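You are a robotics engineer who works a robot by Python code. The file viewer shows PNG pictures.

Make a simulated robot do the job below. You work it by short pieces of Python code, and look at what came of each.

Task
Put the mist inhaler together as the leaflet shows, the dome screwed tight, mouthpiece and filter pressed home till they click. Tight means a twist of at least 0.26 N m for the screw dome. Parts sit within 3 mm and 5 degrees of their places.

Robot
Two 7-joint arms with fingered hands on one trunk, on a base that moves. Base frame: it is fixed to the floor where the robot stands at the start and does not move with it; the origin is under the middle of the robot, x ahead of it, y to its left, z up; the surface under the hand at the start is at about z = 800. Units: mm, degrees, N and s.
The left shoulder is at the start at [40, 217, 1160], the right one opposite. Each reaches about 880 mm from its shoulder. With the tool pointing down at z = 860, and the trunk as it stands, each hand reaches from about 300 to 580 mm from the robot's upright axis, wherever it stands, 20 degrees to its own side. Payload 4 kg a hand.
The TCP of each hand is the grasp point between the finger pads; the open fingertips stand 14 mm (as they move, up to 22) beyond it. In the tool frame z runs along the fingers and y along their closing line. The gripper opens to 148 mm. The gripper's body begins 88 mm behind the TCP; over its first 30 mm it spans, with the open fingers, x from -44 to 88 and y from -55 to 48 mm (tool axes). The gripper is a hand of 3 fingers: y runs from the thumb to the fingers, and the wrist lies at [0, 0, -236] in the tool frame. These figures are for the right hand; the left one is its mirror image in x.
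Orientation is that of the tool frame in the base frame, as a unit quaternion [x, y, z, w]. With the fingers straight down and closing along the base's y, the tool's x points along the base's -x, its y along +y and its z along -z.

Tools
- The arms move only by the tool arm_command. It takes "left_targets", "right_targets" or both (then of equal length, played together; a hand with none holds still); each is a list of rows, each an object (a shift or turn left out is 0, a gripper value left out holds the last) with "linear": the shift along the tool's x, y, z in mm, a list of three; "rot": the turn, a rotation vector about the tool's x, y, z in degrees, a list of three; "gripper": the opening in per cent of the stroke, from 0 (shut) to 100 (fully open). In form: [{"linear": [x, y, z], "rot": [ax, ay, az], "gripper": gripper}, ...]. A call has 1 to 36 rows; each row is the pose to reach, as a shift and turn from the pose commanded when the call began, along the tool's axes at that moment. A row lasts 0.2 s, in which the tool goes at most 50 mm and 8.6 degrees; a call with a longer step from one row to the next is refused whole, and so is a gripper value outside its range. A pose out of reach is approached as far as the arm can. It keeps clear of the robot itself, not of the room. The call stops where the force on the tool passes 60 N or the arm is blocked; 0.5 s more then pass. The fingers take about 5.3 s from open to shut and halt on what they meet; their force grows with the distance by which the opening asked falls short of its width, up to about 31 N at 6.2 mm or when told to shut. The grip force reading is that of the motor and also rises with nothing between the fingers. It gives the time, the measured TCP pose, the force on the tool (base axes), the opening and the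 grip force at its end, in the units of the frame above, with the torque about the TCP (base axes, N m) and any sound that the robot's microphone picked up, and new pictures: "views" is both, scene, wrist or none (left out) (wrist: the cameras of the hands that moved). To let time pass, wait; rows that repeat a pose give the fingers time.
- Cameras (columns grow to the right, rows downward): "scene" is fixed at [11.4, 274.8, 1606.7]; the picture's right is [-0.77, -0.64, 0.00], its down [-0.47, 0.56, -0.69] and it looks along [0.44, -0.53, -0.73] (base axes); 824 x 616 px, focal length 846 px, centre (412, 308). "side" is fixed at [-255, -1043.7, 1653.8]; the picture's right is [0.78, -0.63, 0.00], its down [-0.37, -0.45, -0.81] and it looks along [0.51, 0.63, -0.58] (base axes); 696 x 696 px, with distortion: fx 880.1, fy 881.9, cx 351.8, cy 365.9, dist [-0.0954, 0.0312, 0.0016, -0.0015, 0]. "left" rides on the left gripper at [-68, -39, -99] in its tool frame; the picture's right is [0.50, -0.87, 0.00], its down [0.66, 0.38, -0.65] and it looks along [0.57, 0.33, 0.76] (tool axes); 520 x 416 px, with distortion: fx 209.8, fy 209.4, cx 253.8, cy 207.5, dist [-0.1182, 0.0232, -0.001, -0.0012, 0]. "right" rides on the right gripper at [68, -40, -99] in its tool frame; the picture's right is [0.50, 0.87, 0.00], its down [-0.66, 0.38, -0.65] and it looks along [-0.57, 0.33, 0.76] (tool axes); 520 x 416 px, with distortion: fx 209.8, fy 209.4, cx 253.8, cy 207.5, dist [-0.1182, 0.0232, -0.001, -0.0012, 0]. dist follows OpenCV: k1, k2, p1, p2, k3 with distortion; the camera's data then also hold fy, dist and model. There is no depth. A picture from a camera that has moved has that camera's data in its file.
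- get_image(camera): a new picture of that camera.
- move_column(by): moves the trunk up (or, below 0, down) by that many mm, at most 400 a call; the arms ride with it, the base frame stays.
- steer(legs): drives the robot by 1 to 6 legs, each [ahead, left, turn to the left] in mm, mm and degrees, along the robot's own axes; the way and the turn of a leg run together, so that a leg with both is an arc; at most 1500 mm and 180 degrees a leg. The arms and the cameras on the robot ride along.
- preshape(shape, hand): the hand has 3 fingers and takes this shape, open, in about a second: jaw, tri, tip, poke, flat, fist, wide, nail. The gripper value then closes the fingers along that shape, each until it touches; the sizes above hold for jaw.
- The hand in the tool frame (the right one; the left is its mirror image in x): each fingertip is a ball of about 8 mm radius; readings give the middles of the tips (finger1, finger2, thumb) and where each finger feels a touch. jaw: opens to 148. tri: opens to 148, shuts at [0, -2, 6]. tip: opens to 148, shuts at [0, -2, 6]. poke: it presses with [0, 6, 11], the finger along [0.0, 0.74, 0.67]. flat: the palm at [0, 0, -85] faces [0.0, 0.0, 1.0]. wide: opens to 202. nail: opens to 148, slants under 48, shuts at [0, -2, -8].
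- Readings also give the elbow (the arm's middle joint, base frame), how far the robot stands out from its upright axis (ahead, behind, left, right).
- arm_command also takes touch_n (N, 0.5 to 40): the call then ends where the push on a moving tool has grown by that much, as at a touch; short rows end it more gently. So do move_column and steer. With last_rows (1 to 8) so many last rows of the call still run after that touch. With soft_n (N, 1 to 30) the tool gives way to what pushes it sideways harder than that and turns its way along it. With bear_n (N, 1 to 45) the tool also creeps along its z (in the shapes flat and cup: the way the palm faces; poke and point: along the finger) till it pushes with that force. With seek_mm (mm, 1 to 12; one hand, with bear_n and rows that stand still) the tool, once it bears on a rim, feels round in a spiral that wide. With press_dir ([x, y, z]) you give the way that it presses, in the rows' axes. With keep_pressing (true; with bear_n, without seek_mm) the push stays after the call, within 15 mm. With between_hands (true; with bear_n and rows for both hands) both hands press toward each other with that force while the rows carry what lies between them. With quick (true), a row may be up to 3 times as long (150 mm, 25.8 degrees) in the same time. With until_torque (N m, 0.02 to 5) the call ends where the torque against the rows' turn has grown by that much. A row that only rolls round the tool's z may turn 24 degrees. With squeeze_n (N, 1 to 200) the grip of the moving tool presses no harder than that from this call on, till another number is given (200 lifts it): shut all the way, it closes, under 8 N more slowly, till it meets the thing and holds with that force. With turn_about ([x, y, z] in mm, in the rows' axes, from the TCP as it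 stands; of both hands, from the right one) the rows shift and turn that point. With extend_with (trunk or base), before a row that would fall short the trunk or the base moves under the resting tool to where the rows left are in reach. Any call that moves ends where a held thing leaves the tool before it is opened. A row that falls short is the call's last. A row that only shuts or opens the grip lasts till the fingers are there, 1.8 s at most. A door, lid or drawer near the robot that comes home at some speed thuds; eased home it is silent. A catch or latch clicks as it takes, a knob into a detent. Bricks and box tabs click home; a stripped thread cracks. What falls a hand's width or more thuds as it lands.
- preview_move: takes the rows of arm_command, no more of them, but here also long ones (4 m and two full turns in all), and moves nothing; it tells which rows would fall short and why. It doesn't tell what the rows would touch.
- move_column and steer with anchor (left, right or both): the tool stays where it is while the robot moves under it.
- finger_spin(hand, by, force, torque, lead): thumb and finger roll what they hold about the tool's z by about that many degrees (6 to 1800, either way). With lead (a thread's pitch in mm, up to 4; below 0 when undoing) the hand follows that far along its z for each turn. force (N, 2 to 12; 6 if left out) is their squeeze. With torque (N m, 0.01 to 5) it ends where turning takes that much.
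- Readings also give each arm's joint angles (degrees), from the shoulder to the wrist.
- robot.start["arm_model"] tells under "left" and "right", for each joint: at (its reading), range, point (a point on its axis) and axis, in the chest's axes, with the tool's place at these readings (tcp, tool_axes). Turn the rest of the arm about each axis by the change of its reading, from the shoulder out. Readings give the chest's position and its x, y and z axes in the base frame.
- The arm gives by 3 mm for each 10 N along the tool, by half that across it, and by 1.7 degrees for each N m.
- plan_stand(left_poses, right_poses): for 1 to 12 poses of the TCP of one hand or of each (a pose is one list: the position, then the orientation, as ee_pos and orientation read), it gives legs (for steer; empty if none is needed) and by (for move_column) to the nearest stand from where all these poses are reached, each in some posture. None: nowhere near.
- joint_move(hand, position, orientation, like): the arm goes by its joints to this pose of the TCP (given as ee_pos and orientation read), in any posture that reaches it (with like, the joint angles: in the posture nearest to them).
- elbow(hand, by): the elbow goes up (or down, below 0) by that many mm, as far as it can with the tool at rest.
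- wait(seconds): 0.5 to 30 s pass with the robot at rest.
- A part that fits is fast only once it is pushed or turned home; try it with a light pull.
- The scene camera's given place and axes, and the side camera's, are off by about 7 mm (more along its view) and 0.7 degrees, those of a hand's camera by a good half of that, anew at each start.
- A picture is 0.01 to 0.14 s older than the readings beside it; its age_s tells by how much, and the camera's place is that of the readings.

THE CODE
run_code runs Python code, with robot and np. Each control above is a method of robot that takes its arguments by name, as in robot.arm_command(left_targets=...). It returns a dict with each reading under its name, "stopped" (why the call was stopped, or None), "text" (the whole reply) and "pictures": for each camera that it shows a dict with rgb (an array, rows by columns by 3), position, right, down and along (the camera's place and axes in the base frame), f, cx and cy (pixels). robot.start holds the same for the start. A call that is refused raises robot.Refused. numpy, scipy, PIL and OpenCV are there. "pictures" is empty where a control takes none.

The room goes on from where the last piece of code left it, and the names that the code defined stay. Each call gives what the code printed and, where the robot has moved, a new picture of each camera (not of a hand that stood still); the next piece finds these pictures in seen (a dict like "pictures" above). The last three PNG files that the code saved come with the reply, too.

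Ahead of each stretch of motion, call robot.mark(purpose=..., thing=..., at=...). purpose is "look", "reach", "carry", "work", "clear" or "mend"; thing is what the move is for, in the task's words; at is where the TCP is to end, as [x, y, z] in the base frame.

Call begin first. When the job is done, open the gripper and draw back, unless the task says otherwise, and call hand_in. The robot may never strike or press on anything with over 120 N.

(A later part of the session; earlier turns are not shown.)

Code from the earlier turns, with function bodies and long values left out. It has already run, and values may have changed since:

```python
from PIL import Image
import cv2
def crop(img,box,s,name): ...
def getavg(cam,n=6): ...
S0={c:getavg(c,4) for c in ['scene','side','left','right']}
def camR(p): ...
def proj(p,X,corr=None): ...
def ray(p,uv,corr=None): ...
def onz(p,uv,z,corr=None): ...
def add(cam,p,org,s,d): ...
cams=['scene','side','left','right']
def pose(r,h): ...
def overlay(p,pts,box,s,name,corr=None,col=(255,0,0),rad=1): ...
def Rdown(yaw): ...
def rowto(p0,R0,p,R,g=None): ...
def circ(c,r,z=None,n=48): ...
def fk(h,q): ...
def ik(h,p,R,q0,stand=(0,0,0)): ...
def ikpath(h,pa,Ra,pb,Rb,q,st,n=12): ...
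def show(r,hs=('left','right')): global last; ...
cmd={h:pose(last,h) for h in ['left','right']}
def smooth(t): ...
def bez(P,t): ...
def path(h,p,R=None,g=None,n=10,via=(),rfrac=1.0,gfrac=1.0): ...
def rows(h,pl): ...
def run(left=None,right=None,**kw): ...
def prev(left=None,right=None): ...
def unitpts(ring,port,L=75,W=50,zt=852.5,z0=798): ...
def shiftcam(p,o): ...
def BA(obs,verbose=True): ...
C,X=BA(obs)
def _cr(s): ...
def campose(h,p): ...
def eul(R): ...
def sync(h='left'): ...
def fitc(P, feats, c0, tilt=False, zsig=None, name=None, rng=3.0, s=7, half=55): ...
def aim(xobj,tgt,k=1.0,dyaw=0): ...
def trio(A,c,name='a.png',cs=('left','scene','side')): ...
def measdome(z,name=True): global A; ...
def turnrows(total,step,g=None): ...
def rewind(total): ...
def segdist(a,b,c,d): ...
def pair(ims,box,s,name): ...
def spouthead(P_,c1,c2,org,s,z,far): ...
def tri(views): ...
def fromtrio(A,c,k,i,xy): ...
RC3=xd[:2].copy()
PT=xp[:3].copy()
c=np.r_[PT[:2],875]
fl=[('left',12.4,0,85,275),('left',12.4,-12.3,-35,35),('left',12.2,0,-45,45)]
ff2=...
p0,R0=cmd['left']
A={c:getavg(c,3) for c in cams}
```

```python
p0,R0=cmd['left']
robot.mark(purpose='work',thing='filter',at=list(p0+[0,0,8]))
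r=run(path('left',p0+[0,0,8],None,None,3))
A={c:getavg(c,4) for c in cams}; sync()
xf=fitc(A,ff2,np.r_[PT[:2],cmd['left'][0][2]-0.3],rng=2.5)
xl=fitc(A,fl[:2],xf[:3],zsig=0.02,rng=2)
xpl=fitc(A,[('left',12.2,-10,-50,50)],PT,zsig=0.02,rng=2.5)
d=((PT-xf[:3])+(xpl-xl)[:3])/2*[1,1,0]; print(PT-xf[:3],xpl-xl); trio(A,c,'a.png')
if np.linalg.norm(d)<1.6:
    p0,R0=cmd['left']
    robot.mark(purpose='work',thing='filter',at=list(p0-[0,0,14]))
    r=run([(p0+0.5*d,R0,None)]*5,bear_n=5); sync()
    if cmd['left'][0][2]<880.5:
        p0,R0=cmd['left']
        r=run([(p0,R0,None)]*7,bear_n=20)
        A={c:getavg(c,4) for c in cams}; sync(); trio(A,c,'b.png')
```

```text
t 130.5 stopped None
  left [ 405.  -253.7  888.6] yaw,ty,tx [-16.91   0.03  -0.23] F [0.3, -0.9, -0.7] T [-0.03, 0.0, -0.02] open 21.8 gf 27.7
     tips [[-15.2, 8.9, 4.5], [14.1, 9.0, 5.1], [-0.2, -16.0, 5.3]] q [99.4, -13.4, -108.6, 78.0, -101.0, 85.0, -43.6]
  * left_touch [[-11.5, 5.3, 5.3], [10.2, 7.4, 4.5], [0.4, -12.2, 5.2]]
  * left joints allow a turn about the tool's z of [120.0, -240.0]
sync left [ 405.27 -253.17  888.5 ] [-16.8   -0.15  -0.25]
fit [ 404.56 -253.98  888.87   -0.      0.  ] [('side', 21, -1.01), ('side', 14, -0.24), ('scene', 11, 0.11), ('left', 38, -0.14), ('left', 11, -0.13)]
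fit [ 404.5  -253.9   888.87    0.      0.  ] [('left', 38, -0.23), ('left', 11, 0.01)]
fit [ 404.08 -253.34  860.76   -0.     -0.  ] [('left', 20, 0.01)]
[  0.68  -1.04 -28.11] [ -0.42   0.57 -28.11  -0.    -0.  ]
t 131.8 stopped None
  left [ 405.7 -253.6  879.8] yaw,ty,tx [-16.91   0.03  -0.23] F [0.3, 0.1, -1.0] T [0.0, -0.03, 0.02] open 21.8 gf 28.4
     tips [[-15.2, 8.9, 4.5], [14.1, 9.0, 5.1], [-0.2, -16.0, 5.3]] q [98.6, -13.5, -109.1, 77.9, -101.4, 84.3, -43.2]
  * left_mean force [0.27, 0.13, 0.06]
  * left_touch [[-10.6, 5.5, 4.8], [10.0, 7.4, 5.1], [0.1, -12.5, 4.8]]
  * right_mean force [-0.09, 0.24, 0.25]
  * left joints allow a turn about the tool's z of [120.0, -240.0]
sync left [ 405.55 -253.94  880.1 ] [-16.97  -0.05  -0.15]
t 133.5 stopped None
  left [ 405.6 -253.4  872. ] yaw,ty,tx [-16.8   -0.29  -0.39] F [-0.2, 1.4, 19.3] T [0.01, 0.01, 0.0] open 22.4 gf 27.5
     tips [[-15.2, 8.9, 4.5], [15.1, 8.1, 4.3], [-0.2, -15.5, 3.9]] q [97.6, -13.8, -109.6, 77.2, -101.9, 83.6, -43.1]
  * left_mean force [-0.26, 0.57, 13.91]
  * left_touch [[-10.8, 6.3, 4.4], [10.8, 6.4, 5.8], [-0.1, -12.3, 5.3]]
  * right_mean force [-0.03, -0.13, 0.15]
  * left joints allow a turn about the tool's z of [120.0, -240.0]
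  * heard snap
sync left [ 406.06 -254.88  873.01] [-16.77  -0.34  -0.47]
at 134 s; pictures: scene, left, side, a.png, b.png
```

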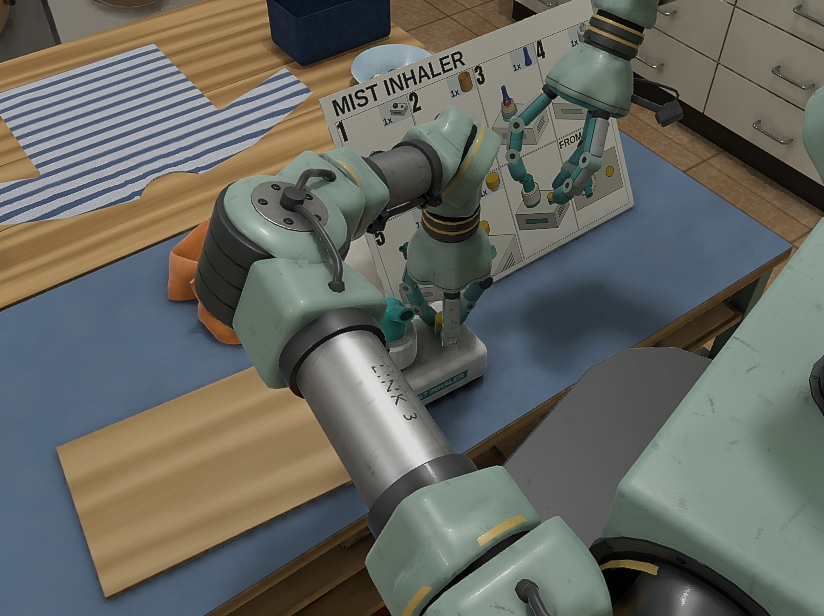

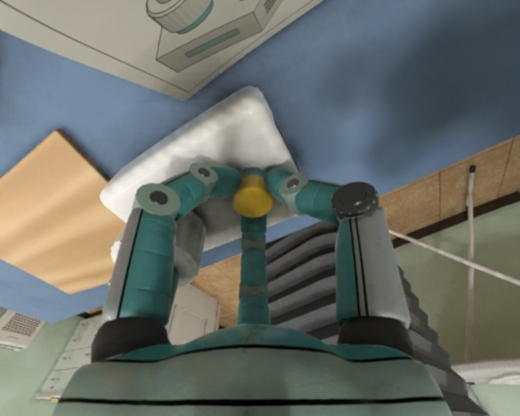

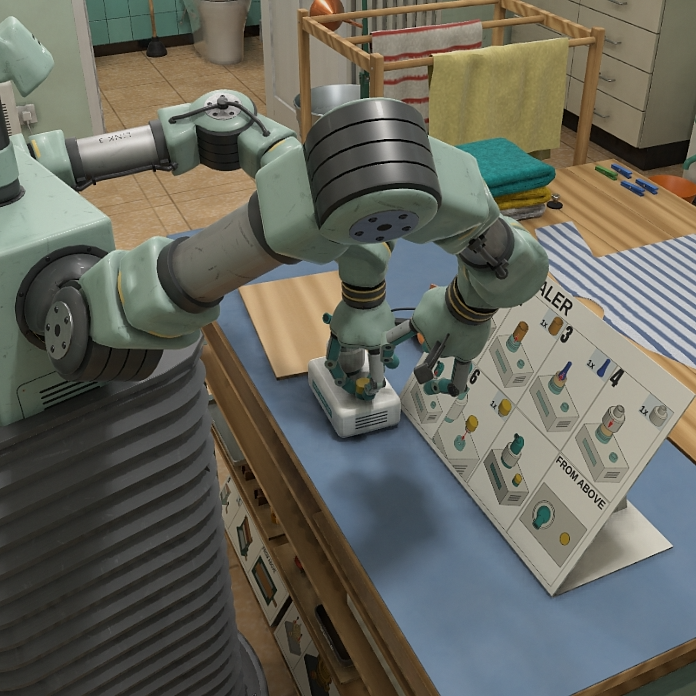

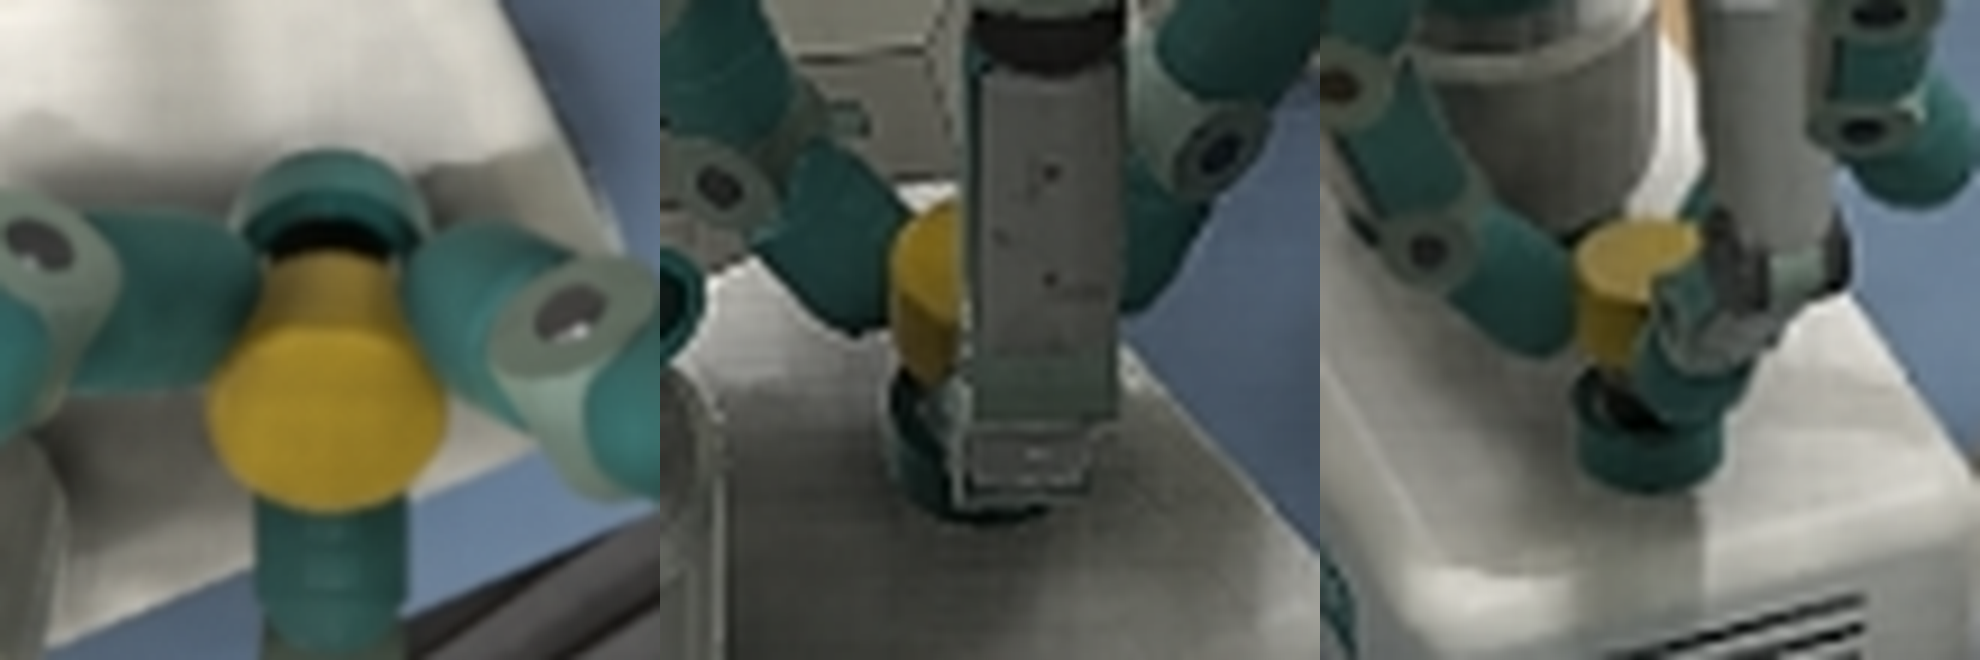

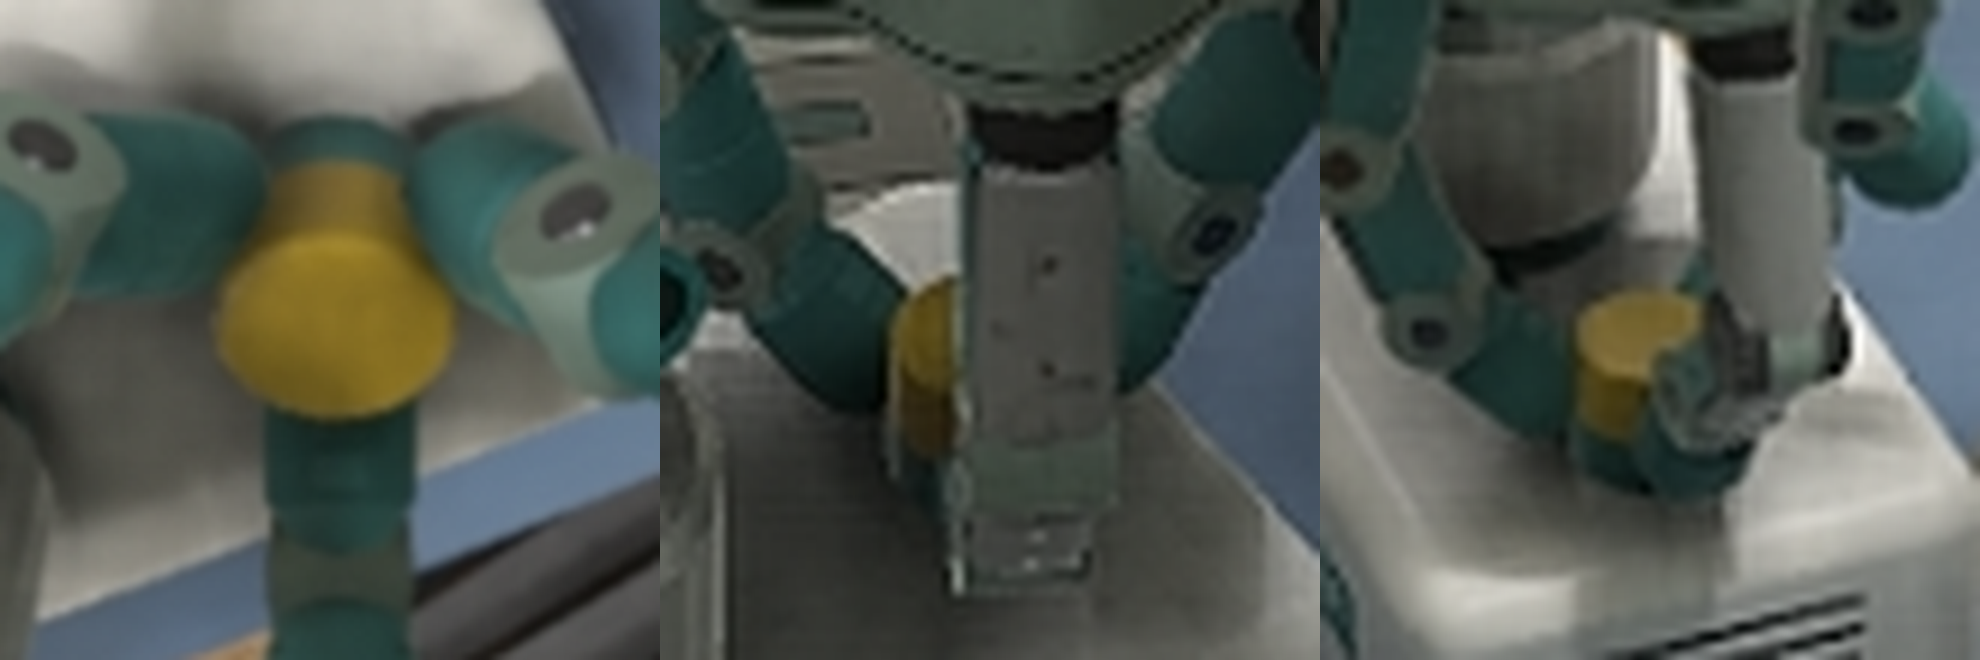

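```python
Fz=19.3; up=0
for i in range(6):
    s=float(np.clip((Fz+3.4)/3.6,0.4,6.0)); up+=s
    rw=([dict(linear=[0,0,-s/2])] if s>2 else [])+[dict(linear=[0,0,-s])]*3
    r=robot.arm_command(left_targets=rw); show(r,['left']); print('up',up)
    Fz=r['left_wrist_force'][2]
    if Fz<-2.7 or 'heard' in r or up>12: break
A={c:getavg(c,3) for c in cams}; sync(); trio(A,c,'a.png')
```

```text
t 134.4 stopped None
  left [ 406.5 -252.9  874.2] yaw,ty,tx [-16.91  -0.19  -0.26] F [0.1, 0.5, 8.5] T [-0.01, 0.0, 0.02] open 22.3 gf 27.8
     tips [[-15.2, 8.9, 4.5], [15.1, 8.1, 4.3], [-0.2, -15.5, 3.9]] q [97.8, -13.7, -109.6, 77.4, -101.8, 83.7, -43.1]
  * left_mean force [-0.41, 0.66, 9.08]
  * left_touch [[-11.5, 6.0, 5.3], [9.3, 7.1, 4.7], [-0.8, -12.3, 5.0]]
  * right_mean force [-0.12, 0.04, -0.47]
  * left joints allow a turn about the tool's z of [120.0, -240.0]
up 6.0
t 135.3 stopped None
  left [ 406.5 -252.8  874.6] yaw,ty,tx [-16.91  -0.08  -0.24] F [1.4, -0.7, -0.3] T [0.0, -0.01, -0.02] open 22.3 gf 28.0
     tips [[-15.2, 8.9, 4.5], [15.1, 8.1, 4.3], [-1.2, -16.5, 5.1]] q [97.9, -13.6, -109.6, 77.6, -101.7, 83.8, -43.0]
  * left_mean force [0.0, -0.39, 0.7]
  * left_touch [[-11.3, 6.0, 4.9], [9.9, 6.2, 5.3], [0.0, -11.3, 4.8]]
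  * right_mean force [0.3, -0.11, 0.19]
  * left joints allow a turn about the tool's z of [120.0, -240.0]
up 9.305555555555555
t 136.0 stopped None
  left [ 406.5 -252.7  874.7] yaw,ty,tx [-16.91  -0.08  -0.24] F [-0.3, -1.2, -2.4] T [0.0, 0.0, -0.01] open 22.4 gf 27.9
     tips [[-15.2, 8.9, 4.5], [15.1, 8.1, 4.3], [0.3, -17.0, 5.1]] q [98.0, -13.6, -109.5, 77.7, -101.7, 83.8, -42.9]
  * left_mean force [0.48, -1.13, -2.02]
  * left_touch [[-11.3, 6.0, 5.6], [10.0, 6.2, 4.5], [0.6, -11.6, 4.7]]
  * right_mean force [0.1, -0.36, -0.02]
  * left joints allow a turn about the tool's z of [120.0, -240.0]
up 10.166666666666666
t 136.7 stopped None
  left [ 406.5 -252.7  874.7] yaw,ty,tx [-16.91  -0.08  -0.24] F [-0.1, -2.1, -2.4] T [-0.03, -0.02, 0.02] open 22.4 gf 27.7
     tips [[-15.2, 8.9, 4.5], [15.1, 8.1, 4.3], [0.3, -17.0, 5.1]] q [97.9, -13.6, -109.5, 77.7, -101.7, 83.7, -42.9]
  * left_mean force [0.62, -1.39, -1.67]
  * left_touch [[-11.4, 5.8, 4.9], [9.9, 6.3, 5.6], [0.4, -12.1, 5.1]]
  * right_mean force [-0.29, -0.3, -0.05]
  * left joints allow a turn about the tool's z of [120.0, -240.0]
up 10.566666666666666
t 137.4 stopped None
  left [ 405.1 -254.3  874.4] yaw,ty,tx [-16.91  -0.08  -0.24] F [0.8, -1.0, -4.6] T [-0.04, -0.02, 0.03] open 22.4 gf 28.1
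     tips [[-15.2, 8.1, 5.0], [15.1, 8.1, 4.3], [0.3, -17.0, 5.1]] q [98.0, -13.6, -109.5, 77.8, -101.7, 83.8, -42.9]
  * left_mean force [0.48, -1.62, -4.36]
  * left_touch [[-11.0, 6.3, 5.3], [10.2, 6.0, 4.5], [-0.1, -11.8, 5.3]]
  * right_mean force [-0.06, -0.19, -0.26]
  * left joints allow a turn about the tool's z of [120.0, -240.0]
up 10.966666666666667
sync left [ 406.68 -255.1   875.42] [-16.88  -0.11  -0.37]
at 137 s; pictures: scene, side, a.png
```

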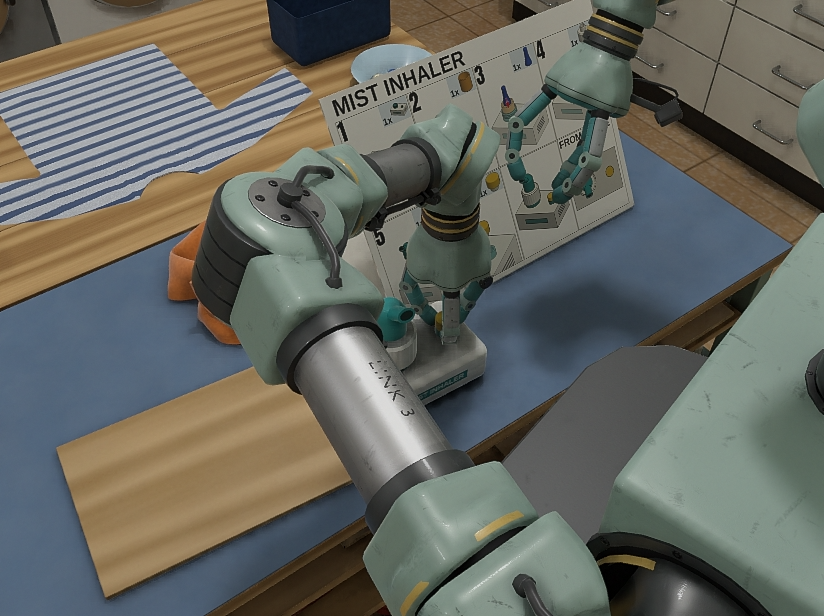

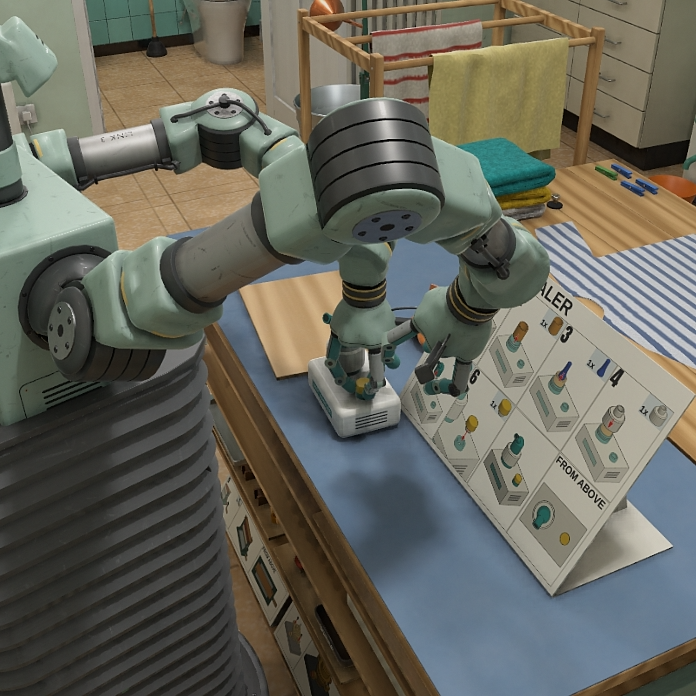

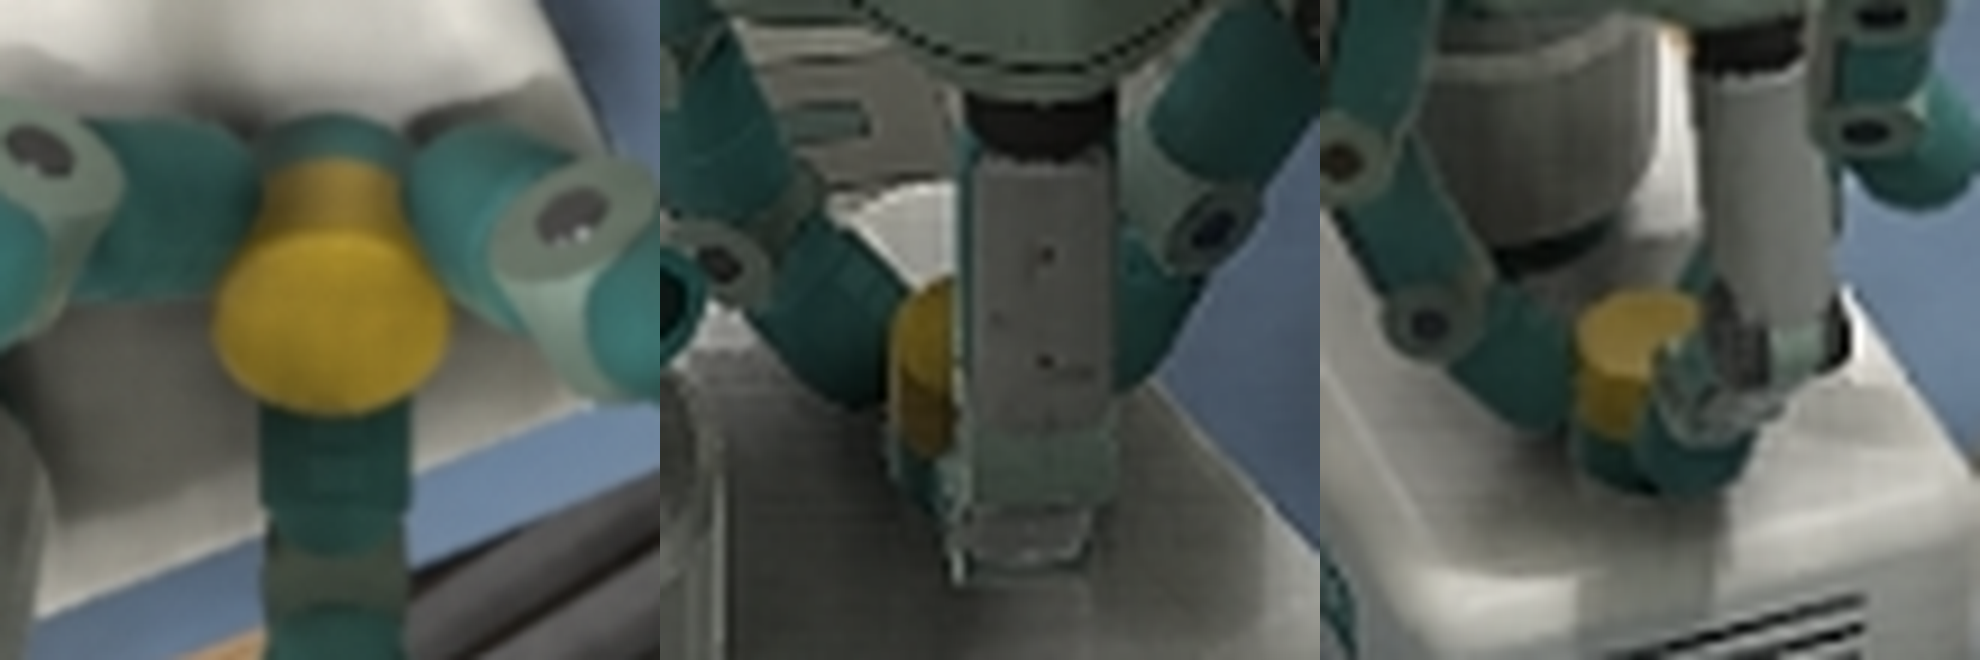

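```python
p0,R0=cmd['left']; p1=p0-[0,0,1.8]
robot.mark(purpose='clear',thing='filter',at=[410,-110,1070])
r=run([(p1,R0,None),(p1,R0,26)],squeeze_n=200)
sync(); p0,R0=cmd['left']; pt=np.array([410,-110,1070.])
pl=path('left',pt,R0,None,16,via=[p0+[0,0,90],p0+[0,0,150],p0+[0,0,190]])
gs=np.interp(range(16),[0,7,15],[26,26,55]); pl=[(p,R,g) for (p,R,_),g in zip(pl,gs)]
print(np.array([np.r_[p,g] for p,R,g in pl]).round())
if prev(pl): r=run(pl)
A={c:getavg(c,6) for c in cams}; sync(); Afin=A
c=np.r_[RC3+[-8,-25],890]
m=proj(A['left'],c,C['left'])[0].round().astype(int); print(m); orgL=(m[0]-70,m[1]-60)
crop(A['left']['rgb'],(*orgL,m[0]+70,m[1]+60),10,'a.png')
crop(A['scene']['rgb'],(330,285,500,430),8,'b.png')
crop(A['side']['rgb'],(295,305,415,445),8,'c.png')
```

```text
t 138.7 stopped None
  left [ 405.7 -252.3  872.9] yaw,ty,tx [-16.91  -0.08  -0.24] F [1.3, 0.0, 0.6] T [-0.02, 0.03, 0.0] open 39.8 gf 0.0
     tips [[-24.4, 14.1, 6.8], [22.6, 13.1, 6.2], [-1.0, -26.9, 4.7]] q [97.9, -13.6, -109.6, 77.7, -101.7, 83.8, -43.0]
  * left joints allow a turn about the tool's z of [120.0, -240.0]
sync left [ 405.78 -253.67  873.07] [-16.85  -0.01  -0.22]
[[ 406. -254.  877.   26.]
 [ 406. -254.  888.   26.]
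 [ 406. -254.  905.   26.]
 [ 406. -254.  925.   26.]
 [ 406. -253.  947.   26.]
 [ 406. -252.  970.   26.]
 [ 406. -250.  992.   26.]
 [ 406. -245. 1012.   26.]
 [ 406. -236. 1029.   30.]
 [ 407. -222. 1043.   33.]
 [ 407. -204. 1053.   37.]
 [ 408. -181. 1061.   40.]
 [ 409. -156. 1066.   44.]
 [ 409. -133. 1068.   48.]
 [ 410. -116. 1070.   51.]
 [ 410. -110. 1070.   55.]]
every row is in reach
left fingertips at the last pose, as now bent (base frame): [[438.0, -103.0, 1064.0], [392.0, -91.0, 1064.0], [403.0, -136.0, 1065.0]]
t 142.4 stopped None
  left [ 410.2 -110.9 1070.2] yaw,ty,tx [-16.91  -0.08  -0.24] F [-0.1, 0.5, 0.6] T [-0.01, 0.01, 0.01] open 80.5 gf 0.1
     tips [[-41.6, 23.8, 6.3], [42.4, 23.6, 5.8], [-0.1, -49.5, 4.7]] q [119.5, 9.9, -101.5, 96.0, -91.6, 97.8, -55.4]
  * left joints allow a turn about the tool's z of [110.0, -230.0]
sync left [ 411.05 -111.43 1070.08] [-16.89  -0.09  -0.33]
[305  47]
at 142 s; pictures: scene, left, side, a.png, b.png, c.png
```

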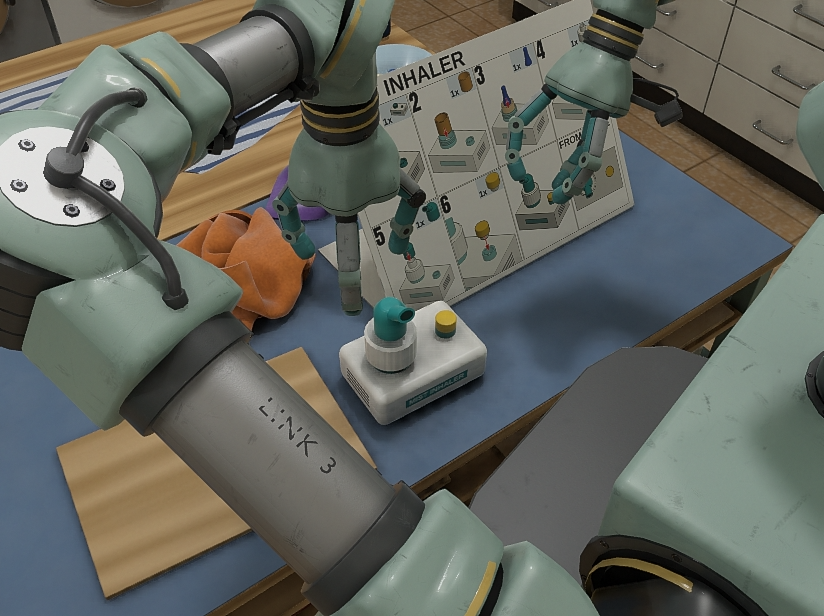

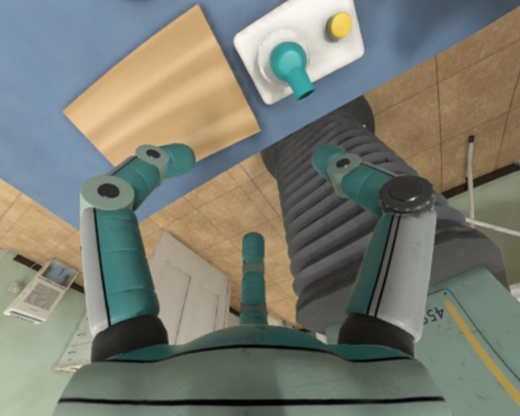

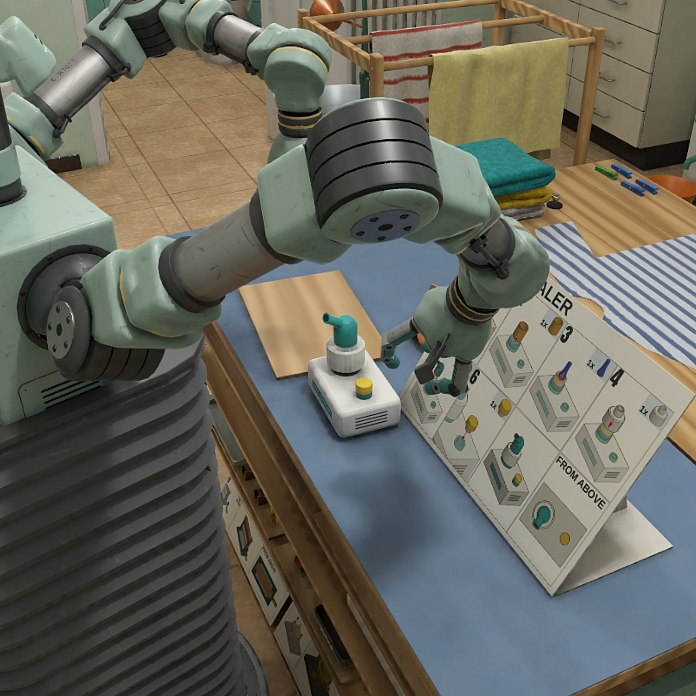

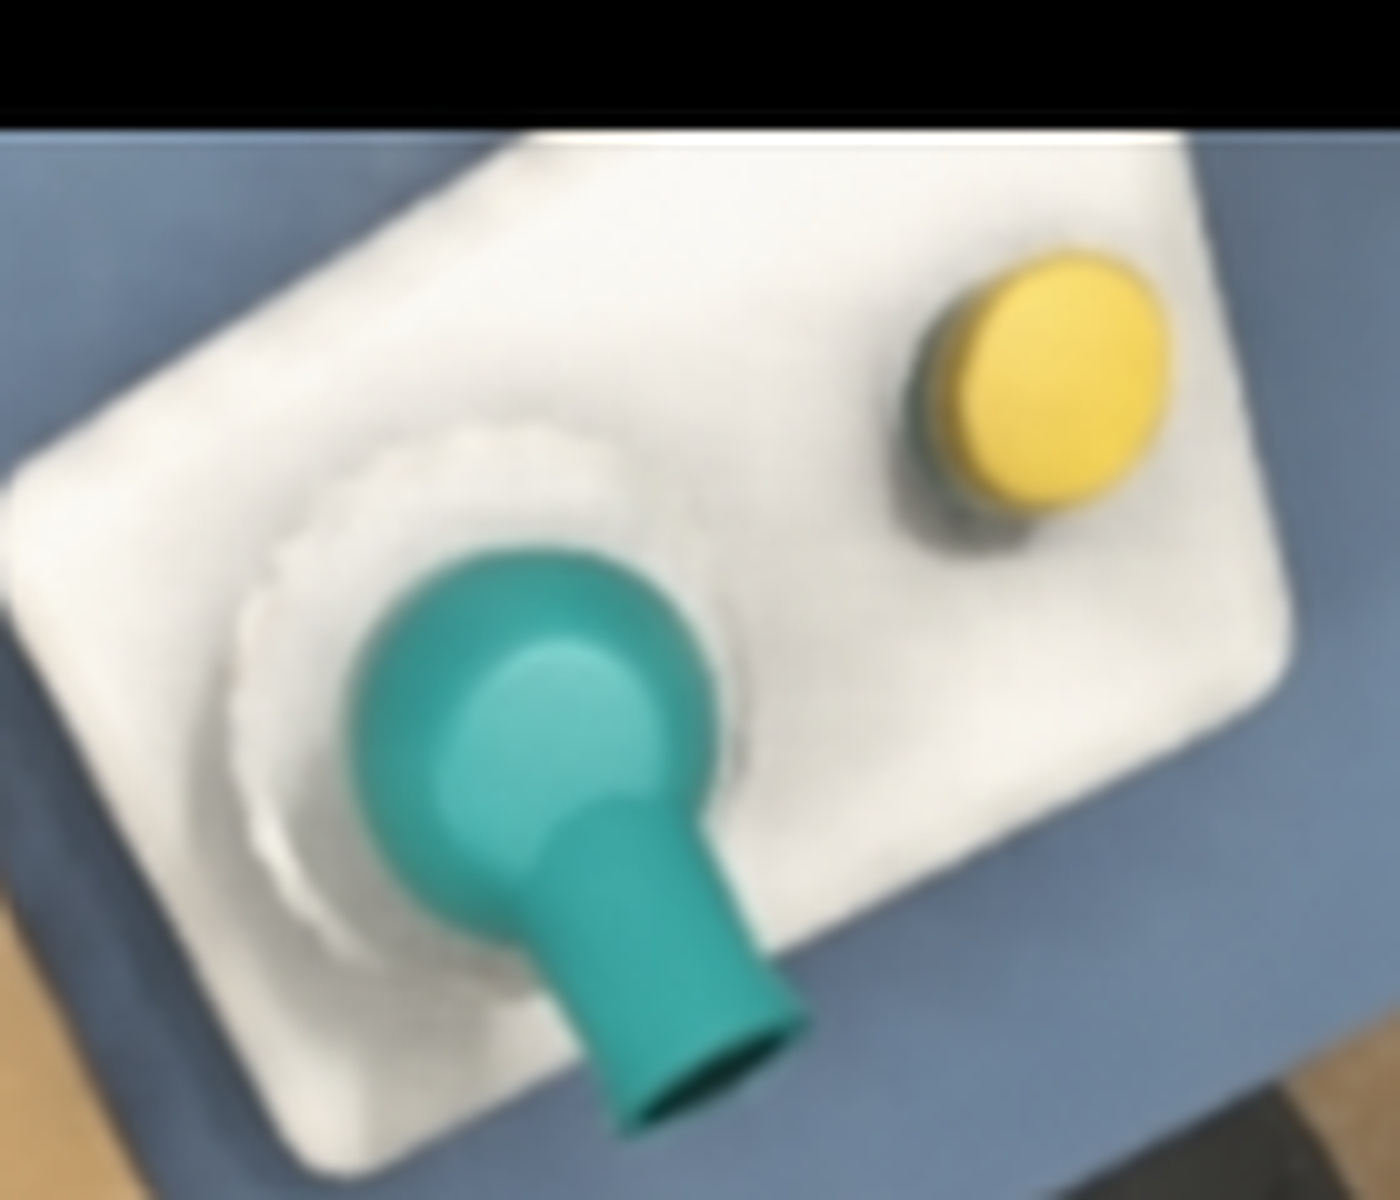

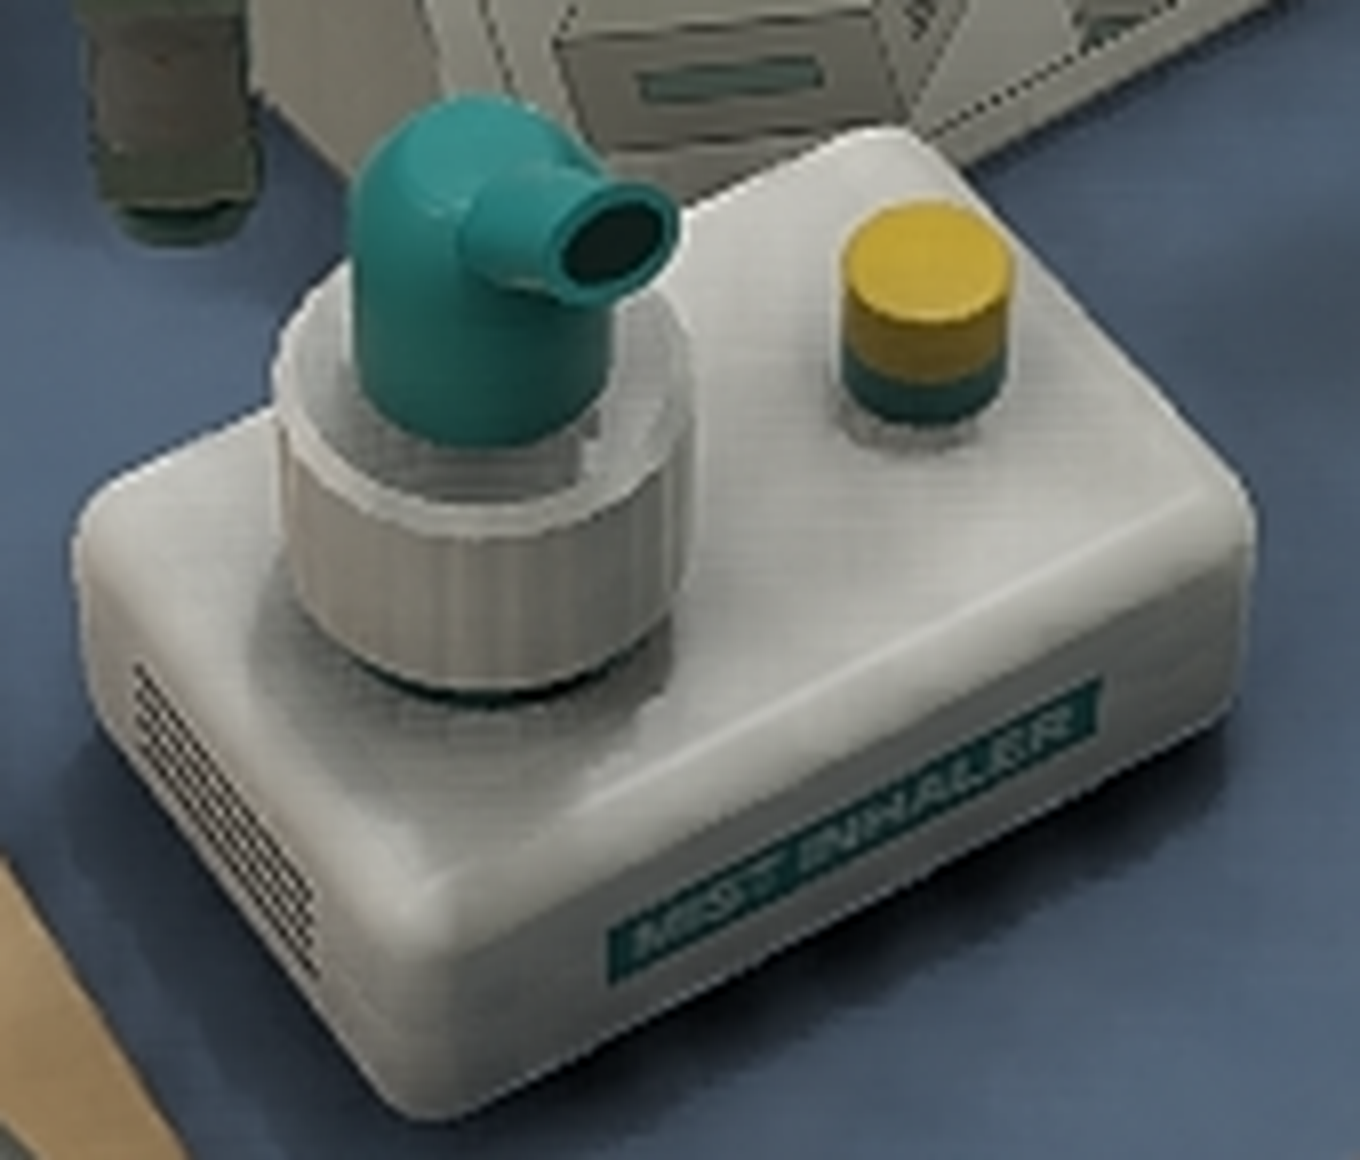

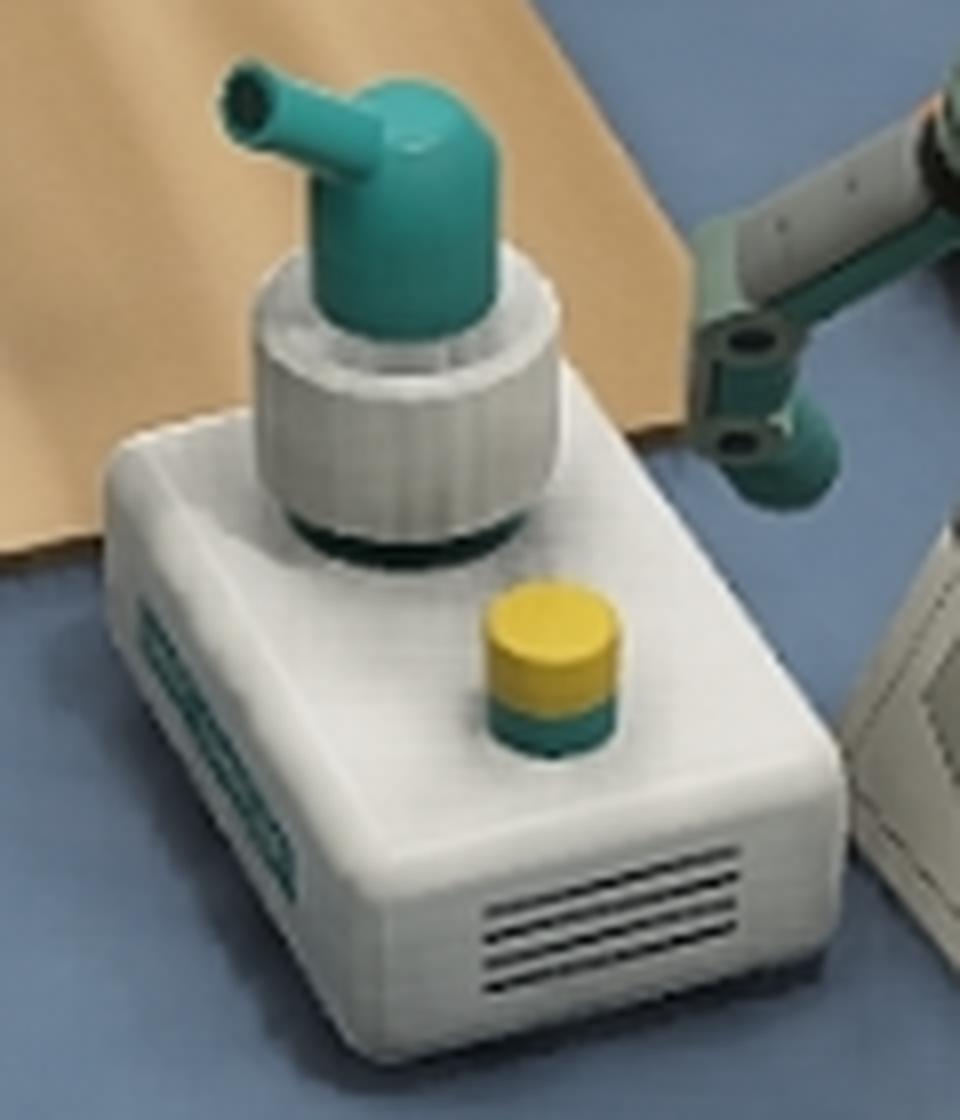

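```python
P_=A['left']; o=np.array(orgL)
def W(pp,z): return onz(P_,o+np.array(pp)/10,z,C['left'])
ang=lambda d: np.degrees(np.arctan2(d[1],d[0]))%360
s_=W([(713,1074)],949.2)[0]; t_=W([(548,759)],939.3)[0]
b_=fitc(A,[('left',17.4,0,-110,110)],np.r_[t_[:2],925],zsig=0.02)[:3]
e=W([(620,1136),(808,1019)],949.2)
print('spout',ang(s_-t_),ang(s_-b_),ang(e[1]-e[0])-90)
for pp in ([(420,1152),(1230,722)],[(60,440),(500,148)]):
    q=W(pp,843); print('front',ang(q[1]-q[0])-90)
xd=fitc(A,[('scene',29,0,-80,80),('side',29,0,-80,80)],np.r_[RC3,860.8])
xf=fitc(A,[('scene',12.3,0,100,260),('scene',12.3,-12.3,-70,70),('side',12.3,0,100,260),('side',12.3,-12.3,-70,70)],PT+[0,0,12.5],tilt=True)
print('unit shift',np.linalg.norm((0.6*xd[:2]+0.4*xf[:2])-(0.6*X['ring']+0.4*X['port'])[:2]))
fr=np.radians(162.7); ex=np.array([np.cos(fr+np.pi/2),np.sin(fr+np.pi/2),0]); ey=np.array([np.cos(fr),np.sin(fr),0])
g=np.mgrid[-40:50:0.1,-45:45:0.1]; pts=np.r_[t_[:2],0]+g[1][...,None]*ex+g[0][...,None]*ey; pts[...,2]=np.interp(g[0],[0,31],[936,949.2])
uv=proj(P_,pts.reshape(-1,3),C['left']).reshape(*pts.shape[:2],2).astype(np.float32)-0.5
im=cv2.remap(P_['rgb'],uv[...,0],uv[...,1],cv2.INTER_CUBIC); im[:,450]=[255,0,0]; Image.fromarray(im).save('a.png')
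Image.fromarray(np.hstack([cv2.resize(np.clip(np.abs(A[k]['rgb'].astype(int)-S0[k]['rgb'])*2,0,255).astype(np.uint8),(A[k]['rgb'].shape[1],696)) for k in('scene','side')])).save('b.png')
```

```text
fit [ 429.   -182.27  925.      0.      0.  ] [('left', 42, 0.12)]
spout 165.9300713721688 166.9660547664919 166.54098047936645
front 162.27110358896704
front 162.48095873666188
fit [ 427.84 -183.61  860.91    0.     -0.  ] [('scene', 30, -0.1), ('side', 31, 0.03)]
fit [ 404.74 -255.4   873.01    0.21   -0.02] [('scene', 29, 0.29), ('scene', 24, 0.1), ('side', 32, -0.01), ('side', 26, 0.04)]
unit shift 47.310252267395065
at 142 s; pictures: a.png, b.png
```

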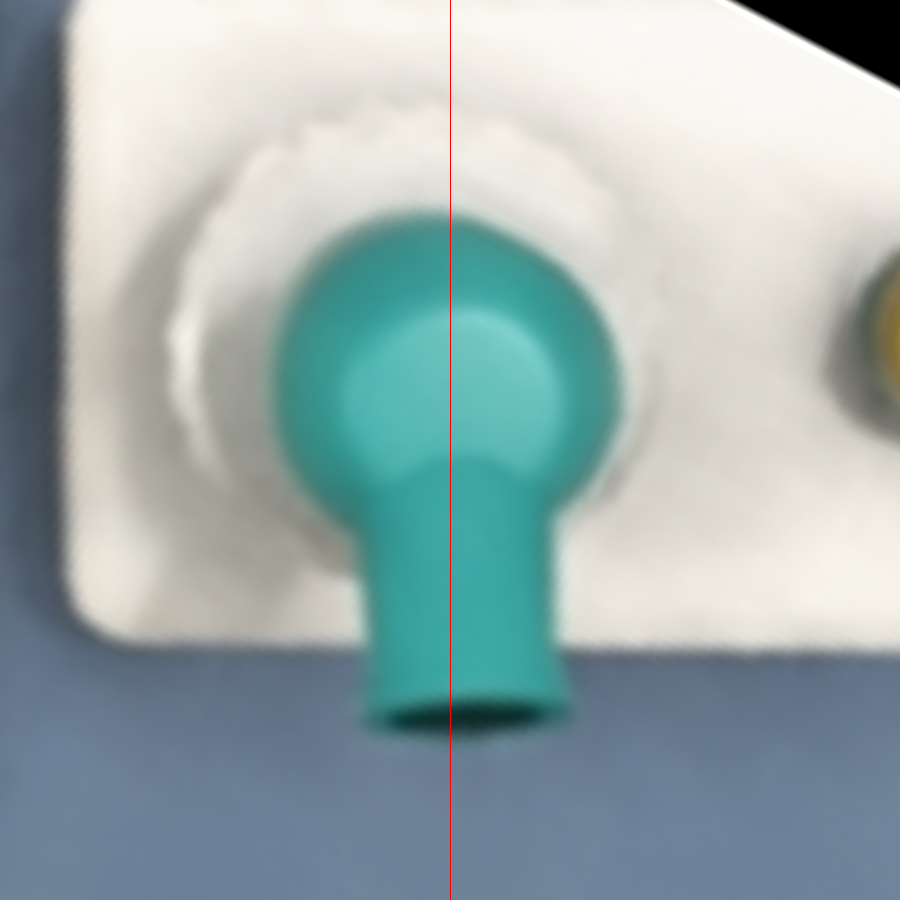

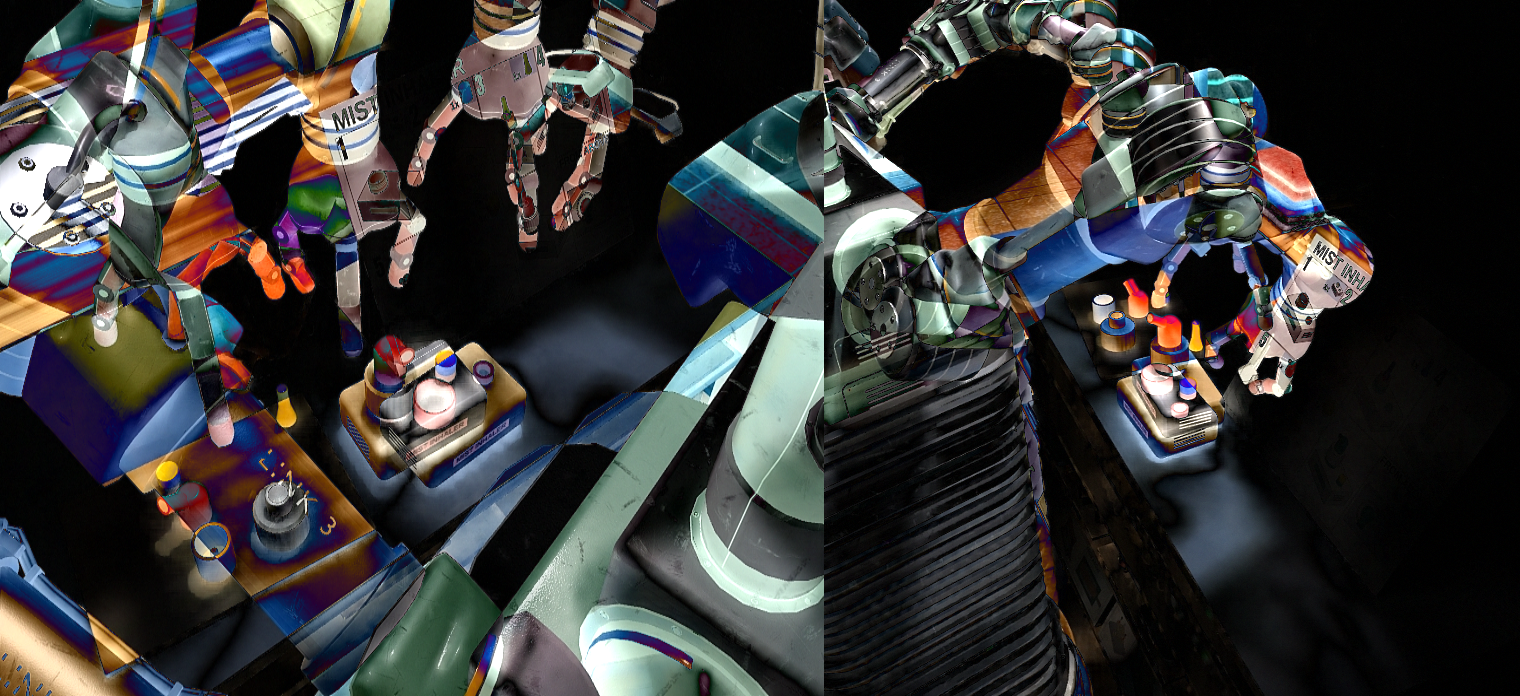

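Request:
hand_in()

```text
Handed in.
```

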